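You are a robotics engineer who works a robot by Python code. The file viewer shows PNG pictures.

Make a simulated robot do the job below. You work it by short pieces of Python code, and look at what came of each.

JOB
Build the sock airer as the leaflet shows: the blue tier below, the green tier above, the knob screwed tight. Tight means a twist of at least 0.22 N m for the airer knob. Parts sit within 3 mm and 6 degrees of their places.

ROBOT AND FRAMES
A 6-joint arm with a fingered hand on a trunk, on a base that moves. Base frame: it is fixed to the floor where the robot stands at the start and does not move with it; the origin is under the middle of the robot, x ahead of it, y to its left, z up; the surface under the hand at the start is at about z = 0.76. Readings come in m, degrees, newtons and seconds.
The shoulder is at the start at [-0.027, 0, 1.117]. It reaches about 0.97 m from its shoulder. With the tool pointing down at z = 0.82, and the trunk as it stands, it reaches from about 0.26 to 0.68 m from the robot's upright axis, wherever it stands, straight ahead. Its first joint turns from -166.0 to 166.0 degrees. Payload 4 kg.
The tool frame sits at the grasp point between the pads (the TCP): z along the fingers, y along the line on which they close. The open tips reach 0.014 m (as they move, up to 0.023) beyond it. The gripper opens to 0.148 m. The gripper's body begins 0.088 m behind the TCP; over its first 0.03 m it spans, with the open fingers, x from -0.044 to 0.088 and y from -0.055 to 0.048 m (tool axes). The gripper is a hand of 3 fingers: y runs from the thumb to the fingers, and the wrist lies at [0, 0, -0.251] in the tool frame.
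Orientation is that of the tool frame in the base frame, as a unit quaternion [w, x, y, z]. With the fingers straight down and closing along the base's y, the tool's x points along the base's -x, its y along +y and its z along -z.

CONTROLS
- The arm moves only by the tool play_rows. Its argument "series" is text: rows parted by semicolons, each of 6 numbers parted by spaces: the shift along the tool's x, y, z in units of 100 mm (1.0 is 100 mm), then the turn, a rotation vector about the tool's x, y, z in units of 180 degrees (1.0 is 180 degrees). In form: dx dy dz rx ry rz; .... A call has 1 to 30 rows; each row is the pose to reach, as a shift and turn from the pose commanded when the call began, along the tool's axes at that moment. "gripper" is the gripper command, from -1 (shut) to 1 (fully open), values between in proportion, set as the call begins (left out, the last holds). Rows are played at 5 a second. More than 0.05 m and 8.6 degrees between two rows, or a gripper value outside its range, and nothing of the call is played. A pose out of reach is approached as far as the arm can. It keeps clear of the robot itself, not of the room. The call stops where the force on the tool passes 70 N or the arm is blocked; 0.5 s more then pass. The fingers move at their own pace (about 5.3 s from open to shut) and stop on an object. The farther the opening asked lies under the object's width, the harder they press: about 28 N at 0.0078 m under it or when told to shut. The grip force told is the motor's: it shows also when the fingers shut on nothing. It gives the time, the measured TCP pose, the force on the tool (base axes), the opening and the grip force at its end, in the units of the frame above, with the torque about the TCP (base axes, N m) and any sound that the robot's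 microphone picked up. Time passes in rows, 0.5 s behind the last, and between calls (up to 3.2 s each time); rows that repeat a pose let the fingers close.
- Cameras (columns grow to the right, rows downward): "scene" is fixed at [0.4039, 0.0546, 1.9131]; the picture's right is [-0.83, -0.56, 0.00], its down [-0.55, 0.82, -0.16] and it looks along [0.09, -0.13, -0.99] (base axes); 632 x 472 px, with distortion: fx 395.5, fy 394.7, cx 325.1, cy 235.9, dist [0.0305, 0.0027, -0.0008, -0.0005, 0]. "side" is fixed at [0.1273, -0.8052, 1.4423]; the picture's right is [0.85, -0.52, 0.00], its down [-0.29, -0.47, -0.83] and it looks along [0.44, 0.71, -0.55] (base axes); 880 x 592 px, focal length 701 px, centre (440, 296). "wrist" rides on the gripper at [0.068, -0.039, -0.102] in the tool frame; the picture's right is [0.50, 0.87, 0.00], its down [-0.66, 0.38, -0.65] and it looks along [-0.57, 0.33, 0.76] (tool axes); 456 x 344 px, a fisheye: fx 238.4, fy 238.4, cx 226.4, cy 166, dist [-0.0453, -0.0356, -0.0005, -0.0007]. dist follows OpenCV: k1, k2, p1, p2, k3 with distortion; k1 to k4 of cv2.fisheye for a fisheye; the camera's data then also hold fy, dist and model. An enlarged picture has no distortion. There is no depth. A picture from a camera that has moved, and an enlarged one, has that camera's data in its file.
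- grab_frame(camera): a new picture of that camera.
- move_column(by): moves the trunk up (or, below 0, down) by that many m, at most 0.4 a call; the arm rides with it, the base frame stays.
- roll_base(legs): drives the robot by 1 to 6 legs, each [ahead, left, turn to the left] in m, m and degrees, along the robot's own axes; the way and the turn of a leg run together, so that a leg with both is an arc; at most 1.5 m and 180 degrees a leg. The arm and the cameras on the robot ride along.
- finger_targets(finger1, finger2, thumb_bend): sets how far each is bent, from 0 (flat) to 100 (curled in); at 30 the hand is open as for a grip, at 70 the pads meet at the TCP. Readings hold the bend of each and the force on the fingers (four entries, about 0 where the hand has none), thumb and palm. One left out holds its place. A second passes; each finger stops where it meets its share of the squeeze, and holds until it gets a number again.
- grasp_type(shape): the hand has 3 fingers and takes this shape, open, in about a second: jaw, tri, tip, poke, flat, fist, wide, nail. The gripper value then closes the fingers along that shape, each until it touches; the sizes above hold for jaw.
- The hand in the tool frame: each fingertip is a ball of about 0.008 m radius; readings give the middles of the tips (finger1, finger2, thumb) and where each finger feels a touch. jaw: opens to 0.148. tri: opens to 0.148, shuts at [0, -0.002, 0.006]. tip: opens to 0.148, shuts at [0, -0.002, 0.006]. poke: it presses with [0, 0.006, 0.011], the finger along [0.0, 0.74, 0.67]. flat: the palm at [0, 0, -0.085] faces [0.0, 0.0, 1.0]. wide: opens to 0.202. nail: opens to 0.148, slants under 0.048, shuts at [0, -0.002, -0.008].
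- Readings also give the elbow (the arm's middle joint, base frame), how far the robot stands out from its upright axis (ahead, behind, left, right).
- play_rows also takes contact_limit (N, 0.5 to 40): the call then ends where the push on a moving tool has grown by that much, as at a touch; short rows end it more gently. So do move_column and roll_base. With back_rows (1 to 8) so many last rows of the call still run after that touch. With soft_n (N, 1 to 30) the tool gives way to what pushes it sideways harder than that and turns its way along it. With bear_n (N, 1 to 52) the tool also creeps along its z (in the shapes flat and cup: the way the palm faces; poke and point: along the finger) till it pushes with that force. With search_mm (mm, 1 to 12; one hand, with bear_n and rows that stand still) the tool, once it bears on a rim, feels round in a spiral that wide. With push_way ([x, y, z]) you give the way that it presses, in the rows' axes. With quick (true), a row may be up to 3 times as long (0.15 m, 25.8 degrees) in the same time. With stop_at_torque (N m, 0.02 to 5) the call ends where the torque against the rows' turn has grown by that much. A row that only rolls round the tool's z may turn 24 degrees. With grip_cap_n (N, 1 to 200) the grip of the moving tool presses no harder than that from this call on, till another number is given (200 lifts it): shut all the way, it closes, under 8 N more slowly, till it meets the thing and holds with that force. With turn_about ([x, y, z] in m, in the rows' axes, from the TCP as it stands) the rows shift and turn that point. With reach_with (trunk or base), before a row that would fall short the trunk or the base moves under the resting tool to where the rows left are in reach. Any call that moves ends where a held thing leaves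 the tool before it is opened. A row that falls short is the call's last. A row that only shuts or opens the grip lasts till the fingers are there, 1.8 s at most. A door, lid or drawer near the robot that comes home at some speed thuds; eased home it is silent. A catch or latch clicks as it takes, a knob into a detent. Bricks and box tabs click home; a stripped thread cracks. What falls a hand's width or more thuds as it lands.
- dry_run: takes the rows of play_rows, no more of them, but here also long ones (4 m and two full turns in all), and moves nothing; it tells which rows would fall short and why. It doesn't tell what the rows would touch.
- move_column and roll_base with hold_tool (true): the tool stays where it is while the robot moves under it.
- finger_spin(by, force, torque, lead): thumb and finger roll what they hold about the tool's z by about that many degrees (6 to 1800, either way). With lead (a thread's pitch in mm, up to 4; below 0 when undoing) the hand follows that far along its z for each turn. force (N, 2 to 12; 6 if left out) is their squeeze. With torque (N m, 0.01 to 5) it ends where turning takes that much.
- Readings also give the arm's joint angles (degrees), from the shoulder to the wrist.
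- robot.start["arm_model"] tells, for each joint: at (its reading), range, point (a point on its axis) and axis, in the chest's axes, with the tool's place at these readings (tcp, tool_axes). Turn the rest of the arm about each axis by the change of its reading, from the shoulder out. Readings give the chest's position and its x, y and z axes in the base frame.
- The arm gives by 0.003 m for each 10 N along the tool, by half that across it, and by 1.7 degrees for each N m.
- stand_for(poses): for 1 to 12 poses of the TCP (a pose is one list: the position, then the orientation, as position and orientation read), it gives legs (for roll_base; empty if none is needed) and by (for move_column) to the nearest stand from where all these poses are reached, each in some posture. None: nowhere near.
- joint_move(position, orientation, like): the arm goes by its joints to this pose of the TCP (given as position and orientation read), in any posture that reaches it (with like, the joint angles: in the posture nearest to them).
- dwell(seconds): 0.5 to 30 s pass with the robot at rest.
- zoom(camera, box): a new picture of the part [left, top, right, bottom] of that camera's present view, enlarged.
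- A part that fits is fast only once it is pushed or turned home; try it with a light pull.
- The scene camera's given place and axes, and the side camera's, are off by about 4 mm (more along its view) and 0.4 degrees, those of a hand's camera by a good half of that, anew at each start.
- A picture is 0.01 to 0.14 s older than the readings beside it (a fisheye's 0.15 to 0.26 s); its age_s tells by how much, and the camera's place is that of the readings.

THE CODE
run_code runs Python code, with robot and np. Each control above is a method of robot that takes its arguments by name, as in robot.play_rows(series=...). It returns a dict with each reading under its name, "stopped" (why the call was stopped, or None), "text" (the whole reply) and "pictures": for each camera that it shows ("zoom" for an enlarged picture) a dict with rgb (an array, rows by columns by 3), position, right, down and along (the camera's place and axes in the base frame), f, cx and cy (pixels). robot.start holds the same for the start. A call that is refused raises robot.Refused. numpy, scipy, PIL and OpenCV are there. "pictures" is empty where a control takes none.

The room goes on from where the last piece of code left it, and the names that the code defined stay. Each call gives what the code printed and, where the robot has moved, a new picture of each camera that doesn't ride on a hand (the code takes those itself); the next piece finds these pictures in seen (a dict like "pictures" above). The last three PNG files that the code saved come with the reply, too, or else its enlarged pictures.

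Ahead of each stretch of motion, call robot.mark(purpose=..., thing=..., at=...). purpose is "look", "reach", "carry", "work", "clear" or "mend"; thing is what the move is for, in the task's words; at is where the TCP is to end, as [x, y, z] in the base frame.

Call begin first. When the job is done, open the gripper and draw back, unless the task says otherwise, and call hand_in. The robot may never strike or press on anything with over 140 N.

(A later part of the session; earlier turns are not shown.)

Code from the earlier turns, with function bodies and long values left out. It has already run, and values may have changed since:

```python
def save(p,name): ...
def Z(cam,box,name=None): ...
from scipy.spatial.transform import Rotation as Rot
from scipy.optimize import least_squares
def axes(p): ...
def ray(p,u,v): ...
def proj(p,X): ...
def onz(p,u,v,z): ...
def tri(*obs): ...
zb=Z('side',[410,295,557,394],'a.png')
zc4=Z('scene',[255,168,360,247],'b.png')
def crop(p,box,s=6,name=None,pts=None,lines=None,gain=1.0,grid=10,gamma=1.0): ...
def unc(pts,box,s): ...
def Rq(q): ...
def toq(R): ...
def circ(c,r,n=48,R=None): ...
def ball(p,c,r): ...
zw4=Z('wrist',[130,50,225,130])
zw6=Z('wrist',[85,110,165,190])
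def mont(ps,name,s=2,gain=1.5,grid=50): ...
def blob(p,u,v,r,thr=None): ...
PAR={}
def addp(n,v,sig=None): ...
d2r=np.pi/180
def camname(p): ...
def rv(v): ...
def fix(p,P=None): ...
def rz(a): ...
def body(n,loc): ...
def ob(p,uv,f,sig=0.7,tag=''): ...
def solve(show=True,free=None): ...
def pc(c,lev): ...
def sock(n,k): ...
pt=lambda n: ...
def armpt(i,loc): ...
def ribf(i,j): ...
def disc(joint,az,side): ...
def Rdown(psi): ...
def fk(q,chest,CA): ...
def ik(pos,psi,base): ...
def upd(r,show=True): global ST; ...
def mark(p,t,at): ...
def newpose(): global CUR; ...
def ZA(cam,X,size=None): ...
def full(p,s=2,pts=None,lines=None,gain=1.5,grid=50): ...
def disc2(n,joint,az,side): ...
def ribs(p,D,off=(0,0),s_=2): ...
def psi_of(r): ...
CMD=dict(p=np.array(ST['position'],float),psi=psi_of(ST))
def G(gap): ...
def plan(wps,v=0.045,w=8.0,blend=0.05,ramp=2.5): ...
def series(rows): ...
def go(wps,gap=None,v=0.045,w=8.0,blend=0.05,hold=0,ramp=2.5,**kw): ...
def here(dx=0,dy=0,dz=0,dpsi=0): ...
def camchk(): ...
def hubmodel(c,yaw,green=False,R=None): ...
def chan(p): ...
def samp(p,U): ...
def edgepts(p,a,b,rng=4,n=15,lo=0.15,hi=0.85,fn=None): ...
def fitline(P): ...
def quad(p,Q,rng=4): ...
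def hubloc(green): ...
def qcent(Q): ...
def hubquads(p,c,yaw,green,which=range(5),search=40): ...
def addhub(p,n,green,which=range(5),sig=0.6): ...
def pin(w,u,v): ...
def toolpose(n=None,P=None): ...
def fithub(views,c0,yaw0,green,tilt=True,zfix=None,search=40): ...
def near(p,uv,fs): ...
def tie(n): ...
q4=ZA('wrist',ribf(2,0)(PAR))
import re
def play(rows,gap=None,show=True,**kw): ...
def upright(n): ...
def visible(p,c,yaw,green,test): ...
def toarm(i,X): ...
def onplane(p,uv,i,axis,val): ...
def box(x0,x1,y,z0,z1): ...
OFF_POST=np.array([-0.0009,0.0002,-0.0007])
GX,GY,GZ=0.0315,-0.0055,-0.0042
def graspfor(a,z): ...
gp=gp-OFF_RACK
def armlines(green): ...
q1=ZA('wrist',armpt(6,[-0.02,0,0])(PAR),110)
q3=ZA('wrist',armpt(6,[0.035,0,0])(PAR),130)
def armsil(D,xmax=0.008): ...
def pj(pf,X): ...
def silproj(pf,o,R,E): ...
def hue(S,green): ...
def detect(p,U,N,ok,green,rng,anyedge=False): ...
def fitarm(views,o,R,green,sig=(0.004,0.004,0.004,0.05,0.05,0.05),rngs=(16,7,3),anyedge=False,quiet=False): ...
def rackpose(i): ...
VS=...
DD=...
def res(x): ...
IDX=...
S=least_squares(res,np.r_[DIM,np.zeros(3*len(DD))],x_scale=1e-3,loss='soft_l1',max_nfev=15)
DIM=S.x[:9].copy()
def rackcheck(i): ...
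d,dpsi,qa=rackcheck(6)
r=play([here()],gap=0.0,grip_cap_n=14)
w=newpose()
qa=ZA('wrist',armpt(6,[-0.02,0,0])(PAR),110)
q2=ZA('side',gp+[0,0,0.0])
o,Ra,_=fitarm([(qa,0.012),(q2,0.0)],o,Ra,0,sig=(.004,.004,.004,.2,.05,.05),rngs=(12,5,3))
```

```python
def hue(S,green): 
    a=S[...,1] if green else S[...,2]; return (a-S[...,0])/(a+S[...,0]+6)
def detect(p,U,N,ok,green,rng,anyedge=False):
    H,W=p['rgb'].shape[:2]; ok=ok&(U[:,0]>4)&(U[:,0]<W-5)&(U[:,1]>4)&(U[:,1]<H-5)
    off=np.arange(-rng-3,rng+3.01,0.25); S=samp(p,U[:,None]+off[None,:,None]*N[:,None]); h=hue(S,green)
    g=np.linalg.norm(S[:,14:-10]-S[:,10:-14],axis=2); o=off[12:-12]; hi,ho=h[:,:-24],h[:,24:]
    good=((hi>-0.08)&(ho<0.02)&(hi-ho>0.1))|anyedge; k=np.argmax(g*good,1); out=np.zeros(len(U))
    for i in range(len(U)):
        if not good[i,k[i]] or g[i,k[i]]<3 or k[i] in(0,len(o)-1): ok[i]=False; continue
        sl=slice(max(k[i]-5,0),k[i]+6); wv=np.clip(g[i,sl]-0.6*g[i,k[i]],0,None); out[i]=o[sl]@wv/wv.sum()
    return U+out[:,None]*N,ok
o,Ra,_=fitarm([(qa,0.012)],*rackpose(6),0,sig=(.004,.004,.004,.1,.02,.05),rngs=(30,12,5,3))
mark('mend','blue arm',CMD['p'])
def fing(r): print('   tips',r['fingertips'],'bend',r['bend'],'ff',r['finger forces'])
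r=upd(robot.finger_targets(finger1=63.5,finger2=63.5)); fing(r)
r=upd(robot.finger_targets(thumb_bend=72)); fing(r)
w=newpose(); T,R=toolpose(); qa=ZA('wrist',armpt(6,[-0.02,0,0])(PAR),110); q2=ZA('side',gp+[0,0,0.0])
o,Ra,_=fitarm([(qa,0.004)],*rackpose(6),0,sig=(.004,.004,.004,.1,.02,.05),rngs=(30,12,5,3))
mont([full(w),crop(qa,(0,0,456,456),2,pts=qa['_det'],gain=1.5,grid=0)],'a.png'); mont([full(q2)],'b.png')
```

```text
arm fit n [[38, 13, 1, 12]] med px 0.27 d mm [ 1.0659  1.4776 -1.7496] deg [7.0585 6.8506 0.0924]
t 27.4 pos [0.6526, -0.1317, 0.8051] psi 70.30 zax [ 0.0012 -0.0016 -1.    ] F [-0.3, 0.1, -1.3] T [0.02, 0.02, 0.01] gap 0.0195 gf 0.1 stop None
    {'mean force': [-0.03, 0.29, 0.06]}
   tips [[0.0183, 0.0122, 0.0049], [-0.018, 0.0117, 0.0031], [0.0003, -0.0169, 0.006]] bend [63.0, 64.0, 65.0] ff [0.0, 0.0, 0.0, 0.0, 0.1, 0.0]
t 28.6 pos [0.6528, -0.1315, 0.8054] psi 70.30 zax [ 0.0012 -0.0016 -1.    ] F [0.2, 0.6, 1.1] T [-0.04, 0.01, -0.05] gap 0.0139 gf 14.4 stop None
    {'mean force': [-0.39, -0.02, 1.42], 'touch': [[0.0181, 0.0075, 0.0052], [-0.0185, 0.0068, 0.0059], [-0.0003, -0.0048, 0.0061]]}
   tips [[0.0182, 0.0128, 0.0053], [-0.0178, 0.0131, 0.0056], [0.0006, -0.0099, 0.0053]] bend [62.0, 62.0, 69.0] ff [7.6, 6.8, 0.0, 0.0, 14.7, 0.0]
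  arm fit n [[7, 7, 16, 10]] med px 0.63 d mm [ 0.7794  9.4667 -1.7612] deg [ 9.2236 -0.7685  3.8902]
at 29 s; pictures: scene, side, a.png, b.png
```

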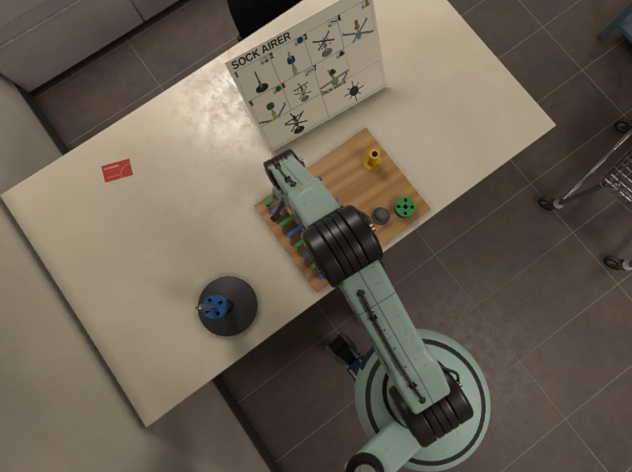

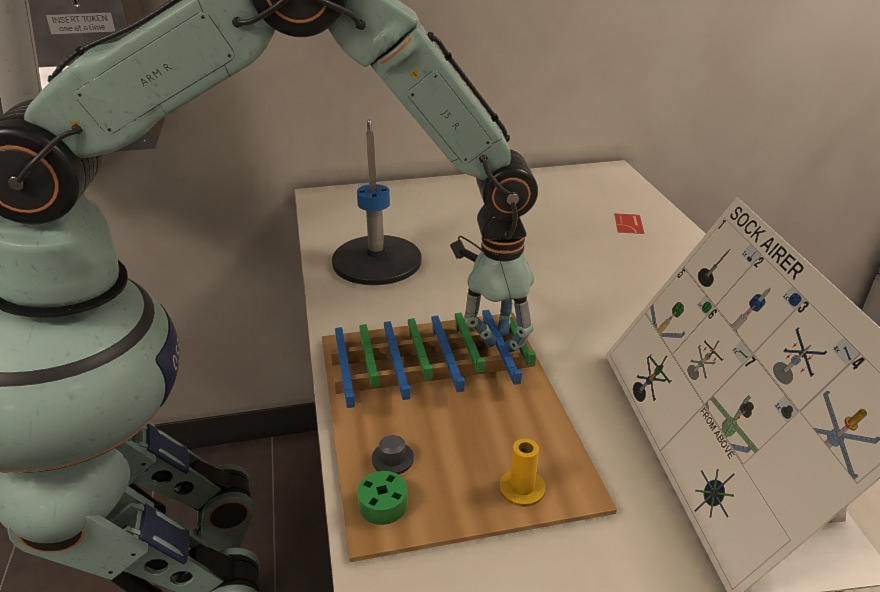

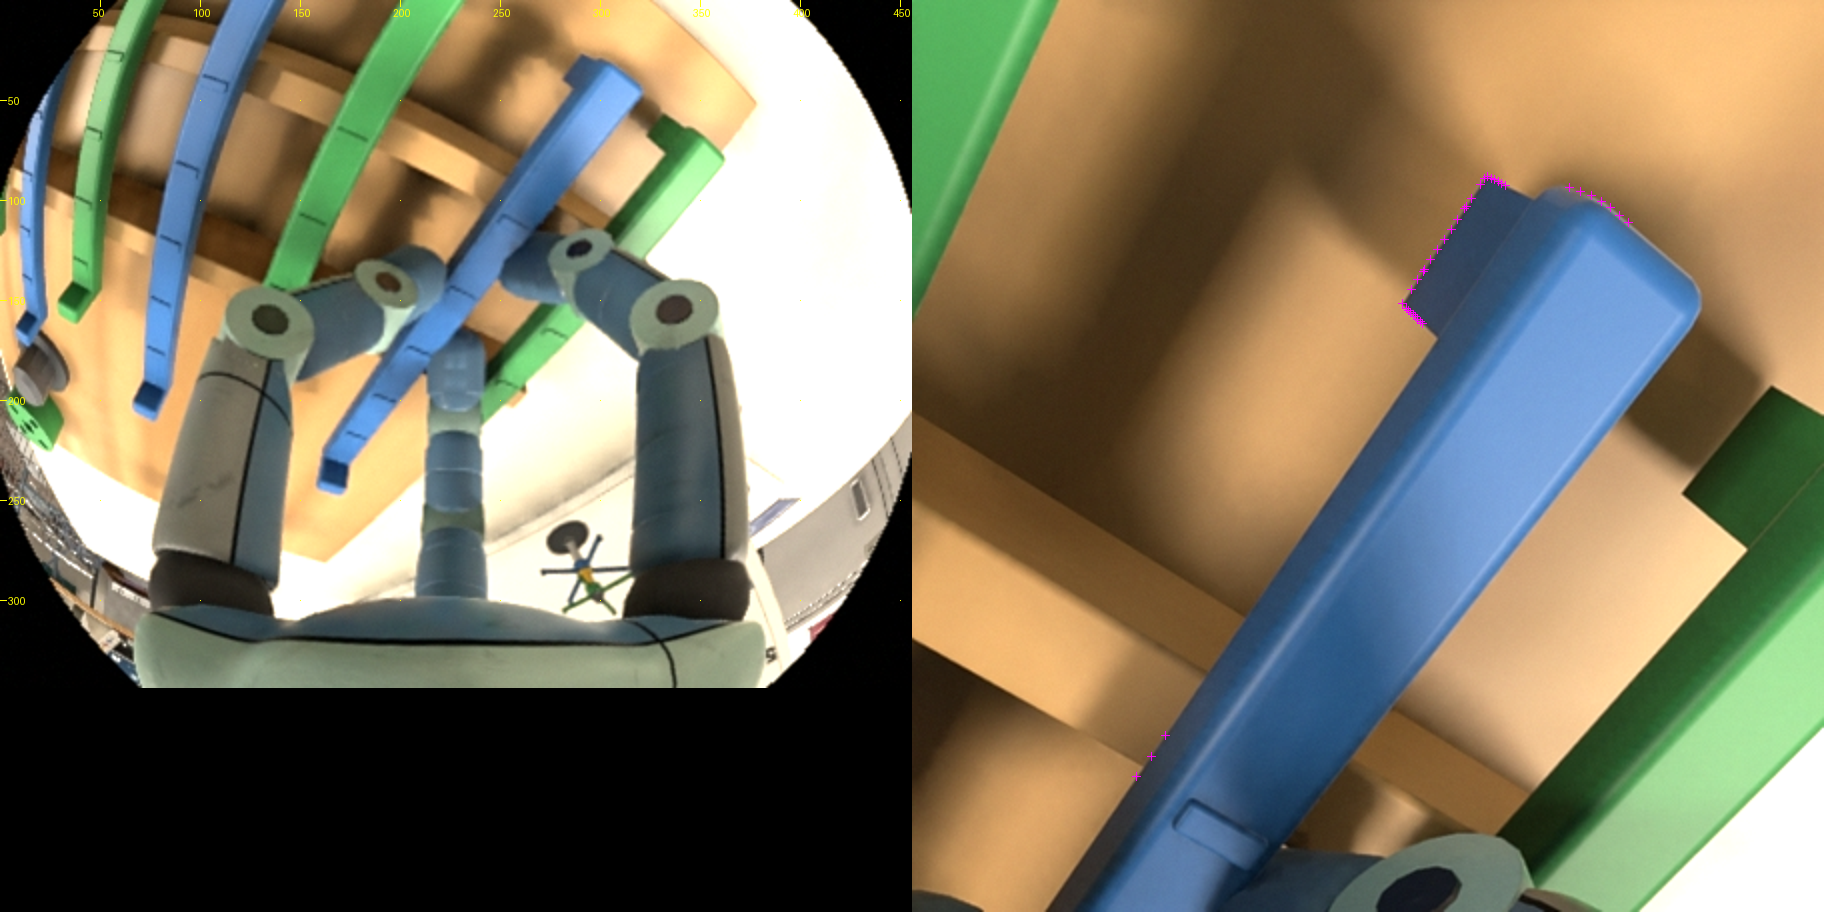

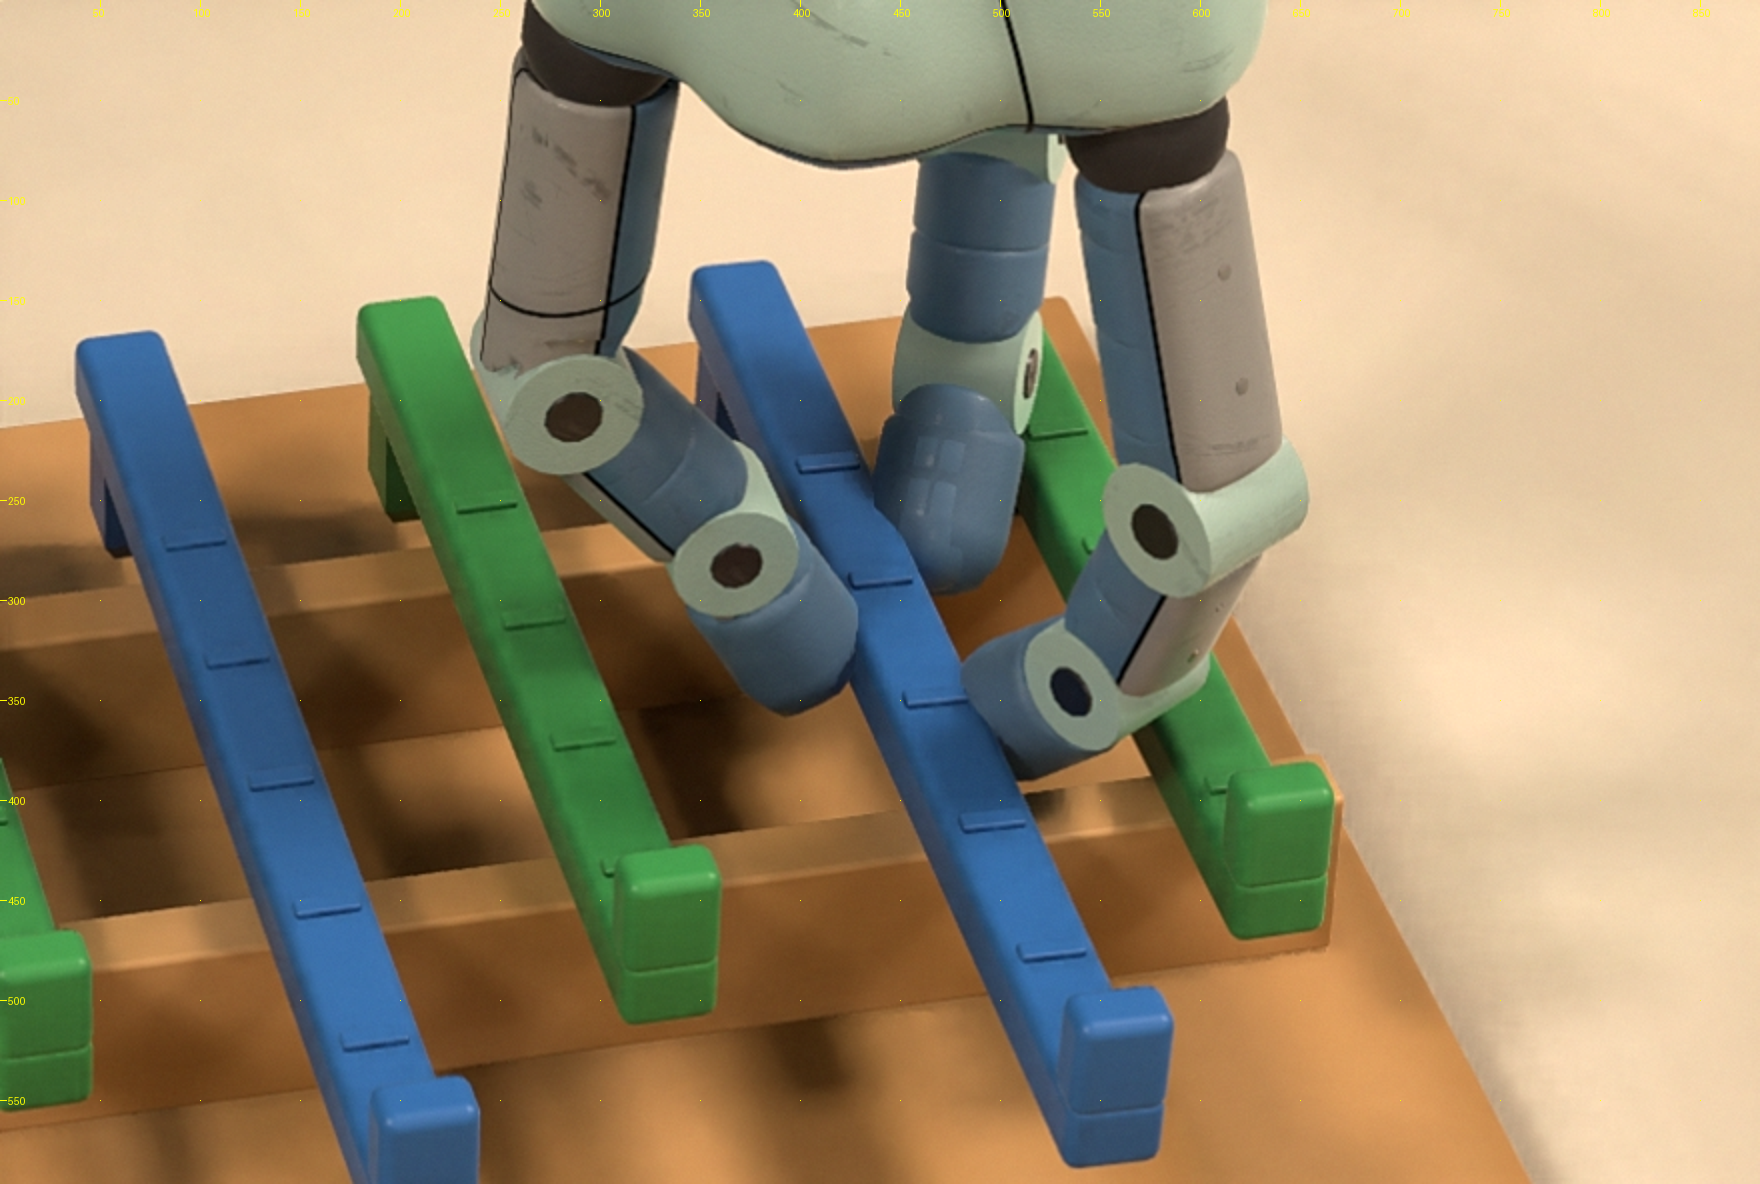

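```python
from scipy.ndimage import gaussian_filter1d
RIBX,RIBZ=-0.0015,0.0003
def ribdet(p,pf,o,R,green,rng=0.004):
    out=[]; H,W=p['rgb'].shape[:2]
    for j in range(4 if green else 5):
        sgn=1 if (R.T@(pf['position']-o))[0]<j*0.025 else -1
        xs=j*0.025+sgn*RIBX+np.arange(-rng-0.002,rng+0.002,0.00005); ys=np.linspace(-0.002,0.002,7)
        L=np.stack([*np.meshgrid(xs,ys),np.full((7,len(xs)),RIBZ)],-1); U=pj(pf,o+L.reshape(-1,3)@R.T).reshape(7,-1,2)
        if U.min()<2 or U[...,0].max()>W-3 or U[...,1].max()>H-3: continue
        S=samp(p,U)
        if np.percentile(hue(S,green),10)<0.27: continue
        g=np.log(S[...,1 if green else 2].mean(0)+5); hp=gaussian_filter1d(g,3)-gaussian_filter1d(g,25); k=np.argmin(hp[40:-40])+40
        if hp[k]>-0.035: continue
        t=U[-1,k]-U[0,k]; t/=np.linalg.norm(t); out.append((np.array([j*0.025+sgn*RIBX,0,RIBZ]),U[3,k],np.array([-t[1],t[0]]),j))
    return out
def farsil(green):
    hw,zt,zb,rho=DIM[:4]
    return np.array([[x,sy*(hw-rho),z,0,sy,0,0,0,sz,rho,0] for sy in(-1,1) for sz,z in((1,zt-rho),(-1,zb+rho)) for x in np.linspace(0.066,0.082 if green else 0.115,10)])
def fitarm(views,o,R,green,sig=(0.004,0.004,0.004,0.05,0.05,0.05),rngs=(16,7,3),anyedge=False,quiet=False,useribs=True):
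    x=np.zeros(6); sig=np.array(sig); o=np.array(o); piv=np.array([GX,0,-0.005])
    def pose(x): R2=R@rv(x[3:]); return o+R@(x[:3]+piv)-R2@piv,R2
    V=[(p,fix(p),farsil(green) if xm=='far' else np.vstack([armsil(DIM,0.0),farsil(green)]) if xm=='all' else armsil(DIM,xm)) for p,xm in views]
    for it,rng in enumerate(rngs):
        Dd=[];RB=[]
        for p,pf,E in V:
            U,N,ok=silproj(pf,*pose(x),E); Q,ok=detect(p,U,N,ok,green,rng,anyedge and it==len(rngs)-1); Dd.append((pf,E[ok],Q[ok],N[ok])); p['_det']=Q[ok]
            if useribs and camname(p)=='wrist':
                rb=ribdet(p,pf,*pose(x),green,0.006 if it<2 else 0.002); RB+=[(pf,)+b for b in rb]; p['_det']=np.vstack([p['_det']]+[b[1] for b in rb])
        def res(x):
            o2,R2=pose(x)
            return np.r_[np.concatenate([((silproj(pf,o2,R2,E)[0]-Q)*N).sum(1)/0.5 for pf,E,Q,N in Dd if len(E)]),np.repeat([(pj(pf,(o2+R2@L)[None])[0]-Q)@N/0.5 for pf,L,Q,N,j in RB],4),x/sig]
        S=least_squares(res,x,x_scale=sig,loss='soft_l1' if it<len(rngs)-1 else 'cauchy'); x=S.x
    o2,R2=pose(x)
    if not quiet: print('  arm fit n',[np.bincount(d[1][:,10].astype(int),minlength=4).tolist() for d in Dd],'ribs',[(b[4],round(float((pj(b[0],(o2+R2@b[1])[None])[0]-b[2])@b[3]),1)) for b in RB],'med px %.2f'%(np.median(np.abs(S.fun))*.5),'d mm',x[:3]*1e3,'deg',x[3:]/d2r)
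    return o2,R2,Dd
print('check on rack pictures'); fitarm([(q1,0.02),(q3,'far')],*rackpose(6),0,rngs=(12,7,3,3))
RA0=np.diag([-1.,1,-1]); OA0=np.array([GX,0.0013,0.0015])
qb=ZA('wrist',T+R@[-0.04,0,0.002],110)
o,Ra,_=fitarm([(qa,0.002),(qb,'far')],T+R@OA0,R@RA0,0,sig=(.004,.004,.004,.1,.05,.05),rngs=(20,10,5,3))
oin,Rin=R.T@(o-T),R.T@Ra; print(oin,Rot.from_matrix(Rin@RA0.T).as_rotvec()/d2r)
fitarm([(q2,'all')],o,Ra,0,sig=(.001,.002,.001,.05,.005,.05),rngs=(10,5,3))
def det(p,s=2): return crop(p,(0,0,p['rgb'].shape[1],p['rgb'].shape[0]),s,pts=p['_det'],gain=1.5,grid=0)
mont([det(qa),det(qb)],'a.png')
```

```text
check on rack pictures
  arm fit n [[39, 13, 5, 12], [17, 0, 0, 0]] ribs [(0, -0.2), (0, -0.2), (1, 0.3), (2, 0.1), (3, -0.0)] med px 0.14 d mm [-0.0739  0.0852  1.2626] deg [-0.2789  0.317   0.1041]
  arm fit n [[38, 13, 13, 10], [20, 0, 0, 0]] ribs [(0, -0.1), (1, 0.1), (2, -0.0), (3, 0.1), (4, 0.1)] med px 0.09 d mm [ 2.4045 -0.0233 -1.2792] deg [-0.7013  0.1421 -0.4923]
[0.0291 0.0016 0.0027] [0.7013 0.1421 0.4923]
  arm fit n [[46, 13, 6, 0]] ribs [] med px 0.12 d mm [ 0.1029 -0.3593  0.1299] deg [-1.8439 -0.0543  0.0487]
at 29 s; pictures: a.png
```

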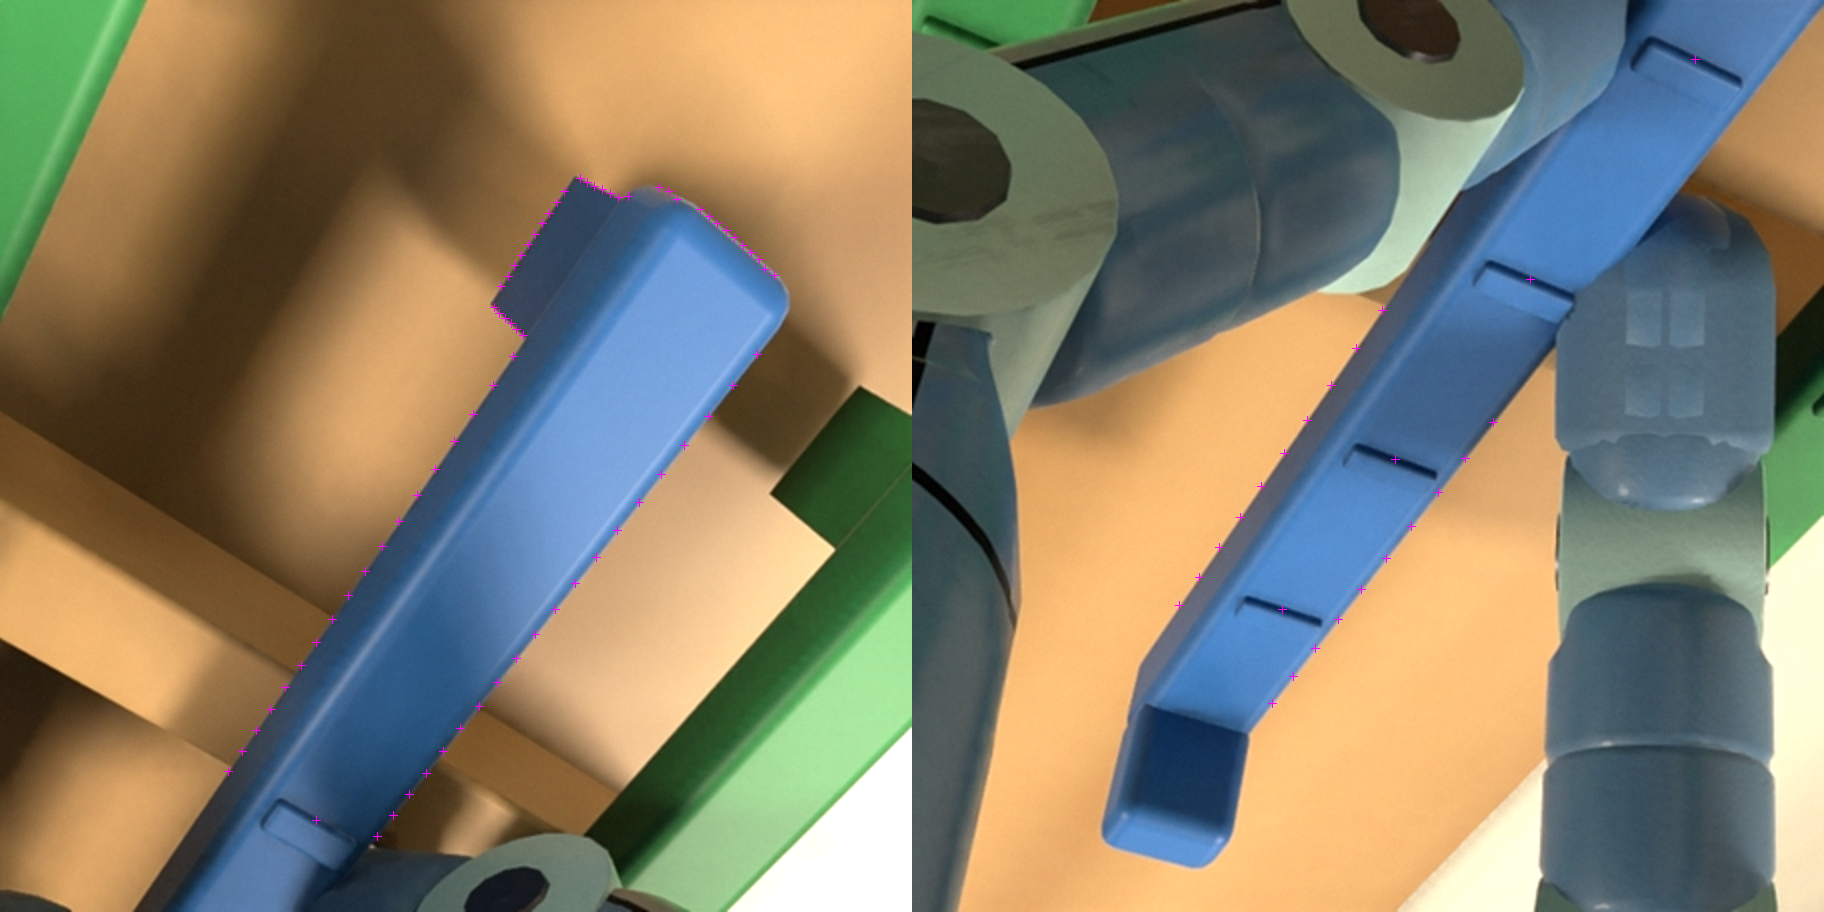

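```python
CMD['tilt']=np.zeros(2)   # small lean about the tool's x and y, degrees
def Rrow(q): return Rdown(q[3])*Rot.from_rotvec([q[4]*d2r,q[5]*d2r,0])
def cur(): return np.r_[CMD['p'],CMD['psi'],CMD['tilt']]
def six(q): q=list(q); return np.array(q+[0,0] if len(q)==4 else q,float)
def here(dx=0,dy=0,dz=0,dpsi=0): return cur()+[dx,dy,dz,dpsi,0,0]
def setc(q): CMD.update(p=np.array(q[:3]),psi=float(q[3]),tilt=np.array(q[4:6]))
def torow(T,R,near):
    f=lambda x:(Rrow([0,0,0,*x]).inv()*Rot.from_matrix(R)).as_rotvec()
    p0=np.degrees(np.arctan2(R[1,0],R[0,0])); p0+=360*round((near-p0)/360)
    return np.r_[T,least_squares(f,[p0,0,0],xtol=1e-12).x]
def plan(wps,v=0.045,w=8.0,blend=0.05,ramp=2.5):
    W=np.array([cur()]+[six(q) for q in wps],float); P=[W[0]]; bl=np.ones(len(W))*blend if np.isscalar(blend) else np.r_[0,blend]
    for i in range(1,len(W)-1):
        l0=np.linalg.norm((W[i]-W[i-1])[:3]); l1=np.linalg.norm((W[i+1]-W[i])[:3])
        a=W[i]+(W[i-1]-W[i])*min(0.5,bl[i]/max(l0,1e-6)); b=W[i]+(W[i+1]-W[i])*min(0.5,bl[i]/max(l1,1e-6))
        for t in np.linspace(0,1,25): P.append((1-t)**2*a+2*t*(1-t)*W[i]+t*t*b)
    P.append(W[-1]); P=np.array(P); D=np.diff(P,axis=0)
    c=np.r_[0,np.cumsum(np.maximum(np.linalg.norm(D[:,:3],axis=1)/v,np.linalg.norm(D[:,3:],axis=1)/w)+1e-9)]
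    for n in range(1,200):
        k=np.arange(n); st=np.minimum(1,np.minimum((k+1)/(ramp+0.5),(n-k-0.5)/(ramp+1)))
        if st.sum()>=c[-1]: break
    u=np.cumsum(st)/st.sum()*c[-1]
    return np.array([np.interp(u,c,P[:,j]) for j in range(6)]).T
def series(rows):
    R=Rrow(cur()).inv()
    return '; '.join('%.5f %.5f %.5f %.6f %.6f %.6f'%(*(R.apply(q[:3]-CMD['p'])*10),*((R*Rrow(q)).as_rotvec()/np.pi)) for q in rows)
def play(rows,gap=None,show=True,**kw):
    rows=np.array([six(q) for q in rows]); assert len(rows)<=30,len(rows)
    if gap is not None: kw['gripper']=G(gap)
    start=cur(); r=robot.play_rows(series=series(rows),**kw); m=np.array(r['position'],float)
    if r['stopped'] and "row's line" in r['stopped']:
        k=int(re.search(r'row (\d+)',r['stopped']).group(1)); A=np.vstack([start,rows])[:k+1]; best=None
        for u,v in zip(A[:-1],A[1:]):
            d=(v-u)[:3]
            if d@d<1e-12: continue
            t=np.clip((m-u[:3])@d/(d@d),0,1); q=u+t*(v-u); e=np.linalg.norm(q[:3]-m)
            if best is None or e<best[0]: best=(e,q)
        setc(best[1])
    elif r['stopped'] or any(k in kw for k in ('bear_n','soft_n')): setc(torow(m,Rq(r['orientation']).as_matrix(),rows[-1,3]))
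    else: setc(rows[-1])
    r.pop("joints allow a turn about the tool's z of",None); upd(r,show)
    if show: print('    meas-cmd mm',(m-CMD['p'])*1000,'J',r['joint angles'],'chest z',r['chest position'][2],'ff',r['finger forces'])
    return r
PLACED=[]  # (direction, z of bar top, length)
def clearance(rows,held=None):
    """least room (mm) of hand points and the held bar to post, hubs and placed arms"""
    A=np.vstack([cur(),rows]); A=np.vstack([np.linspace(u,v,6) for u,v in zip(A[:-1],A[1:])])
    pts=[([0.072,-0.042,-0.107],0.019),([0.05,-0.029,-0.11],.008),([0,0,-0.11],0.055),([0,0,-0.16],0.045)]
    for az in (30,150,-90):
        for rr,z,rad in ((0.022,0.006,0.010),(0.035,-0.012,0.011),(0.053,-0.043,0.013),(0.045,-0.07,0.012)): pts.append((list(rz(az*d2r)@[rr,0,z]),rad))
    nh=len(pts)
    if held is not None:
        oi,Ri,gr=held
        for x in np.linspace(-0.042,0.087 if gr else 0.122,18): pts.append((oi+Ri@[x,0,-0.005],0.0065))
        pts.append((oi+Ri@[-0.0415,0,-0.024],0.005))
    Pn=np.array([p for p,_ in pts]); rad=np.array([r for _,r in pts]); X=np.array([q[:3]+Rrow(q).apply(Pn) for q in A]); po=PAR['post']
    rr=np.linalg.norm(X[...,:2]-po[:2],axis=-1); cyl=lambda R,zt:np.hypot(np.clip(rr-R,0,None),np.clip(X[...,2]-zt,0,None))-rad
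    out={'post':cyl(0.006,po[2]+0.1565),'hub':cyl(0.0295,HUBTOP)}
    for th,z,L in PLACED:
        u=np.array([np.cos(th*d2r),np.sin(th*d2r),0]); S=np.vstack([np.r_[po[:2],z-0.005]+np.outer(np.linspace(0.02,L,30),u),np.r_[po[:2],z+0.008]+L*u])
        out['arm%d'%th]=np.linalg.norm(X[:,:,None]-S,axis=-1).min(-1)-rad-0.0065
    print('room mm (hand, bar):',{k:(round(v[:,:nh].min()*1e3,1),round(v[:,nh:].min()*1e3,1) if held is not None else None) for k,v in out.items()})
HUBTOP=PAR['HB'][2]
def seat(hc,th,lift=0):
    Ra=rz(th); return np.array(hc[:3])+Ra@[PAR['hubr'][0]-DIM[5],0,-DIM[2]+lift],Ra
def hoverrow(hub,k,oin,Rin,near,lift=0.025):
    o,Ra=seat(hub,hub[3]+k*np.pi/2,lift); Rt=Ra@Rin.T; return torow(o-Rt@oin-OFF_POST,Rt,near)
Rflat=rz(Rot.from_matrix(Rin@RA0.T).as_rotvec()[2])@RA0
K=-1; th=PAR['HB'][3]+K*np.pi/2; u=np.array([np.cos(th),np.sin(th),0,0,0,0])
hv=hoverrow(PAR['HB'],K,oin,Rflat,158); UZ=np.array([0,0,1.,0,0,0])
rows=plan([here(dz=0.075),hv+0.02*u+0.035*UZ,hv],blend=0.03); print(len(rows),hv); clearance(rows,(oin,Rin,0))
mark('carry','blue arm',hv[:3]-[0,0,0.025])
r=play(np.vstack([rows,rows[-1:]])); fing(r)
w=newpose(); camchk(); T,R=toolpose()
qa=ZA('wrist',T+R@[0.05,0,0.004],110); qb=ZA('wrist',T+R@[-0.04,0,0.002],110); qc=ZA('wrist',T+R@[0.08,0,0.035],90); q2=ZA('side',PAR['HB'][:3]+0.04*u[:3]+[0,0,0.01])
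HM=hubmodel(PAR['HB'],PAR['HB'][3])
mont([full(w),full(qc,lines=HM)],'a.png'); mont([full(q2)],'b.png')
```

```text
16 [  0.7191   0.1959   0.9437 159.051    0.       0.    ]
room mm (hand, bar): {'post': (np.float64(25.2), np.float64(7.7)), 'hub': (np.float64(43.9), np.float64(6.5))}
t 32.1 pos [0.7173, 0.1962, 0.9426] psi 159.13 zax [ 0.0016 -0.0023 -1.    ] F [-0.7, -0.1, -0.9] T [-0.03, 0.02, 0.0] gap 0.0139 gf 14.6 stop None
    {'touch': [[0.018, 0.0079, 0.0061], [-0.0179, 0.0068, 0.0052], [-0.0004, -0.0038, 0.0057]]}
    meas-cmd mm [-1.8288  0.2586 -1.1074] J [-24.6, 35.7, 0.0, 82.7, -4.3, 54.4, -57.3] chest z 1.1211 ff [7.7, 6.9, 0.0, 0.0, 14.3, 0.0]
   tips [[0.0182, 0.0128, 0.0053], [-0.0178, 0.0131, 0.0056], [-0.0006, -0.0089, 0.0058]] bend [62.0, 62.0, 69.0] ff [7.7, 6.9, 0.0, 0.0, 14.3, 0.0]
p12 tcp by cam [0.7172 0.1943 0.943 ] reading [0.7173 0.1962 0.9426] cmd [0.7191 0.1959 0.9437] zax [-0.0009 -0.0016 -1.    ] psi 159.02801175305785
at 32 s; pictures: scene, side, a.png, b.png
```

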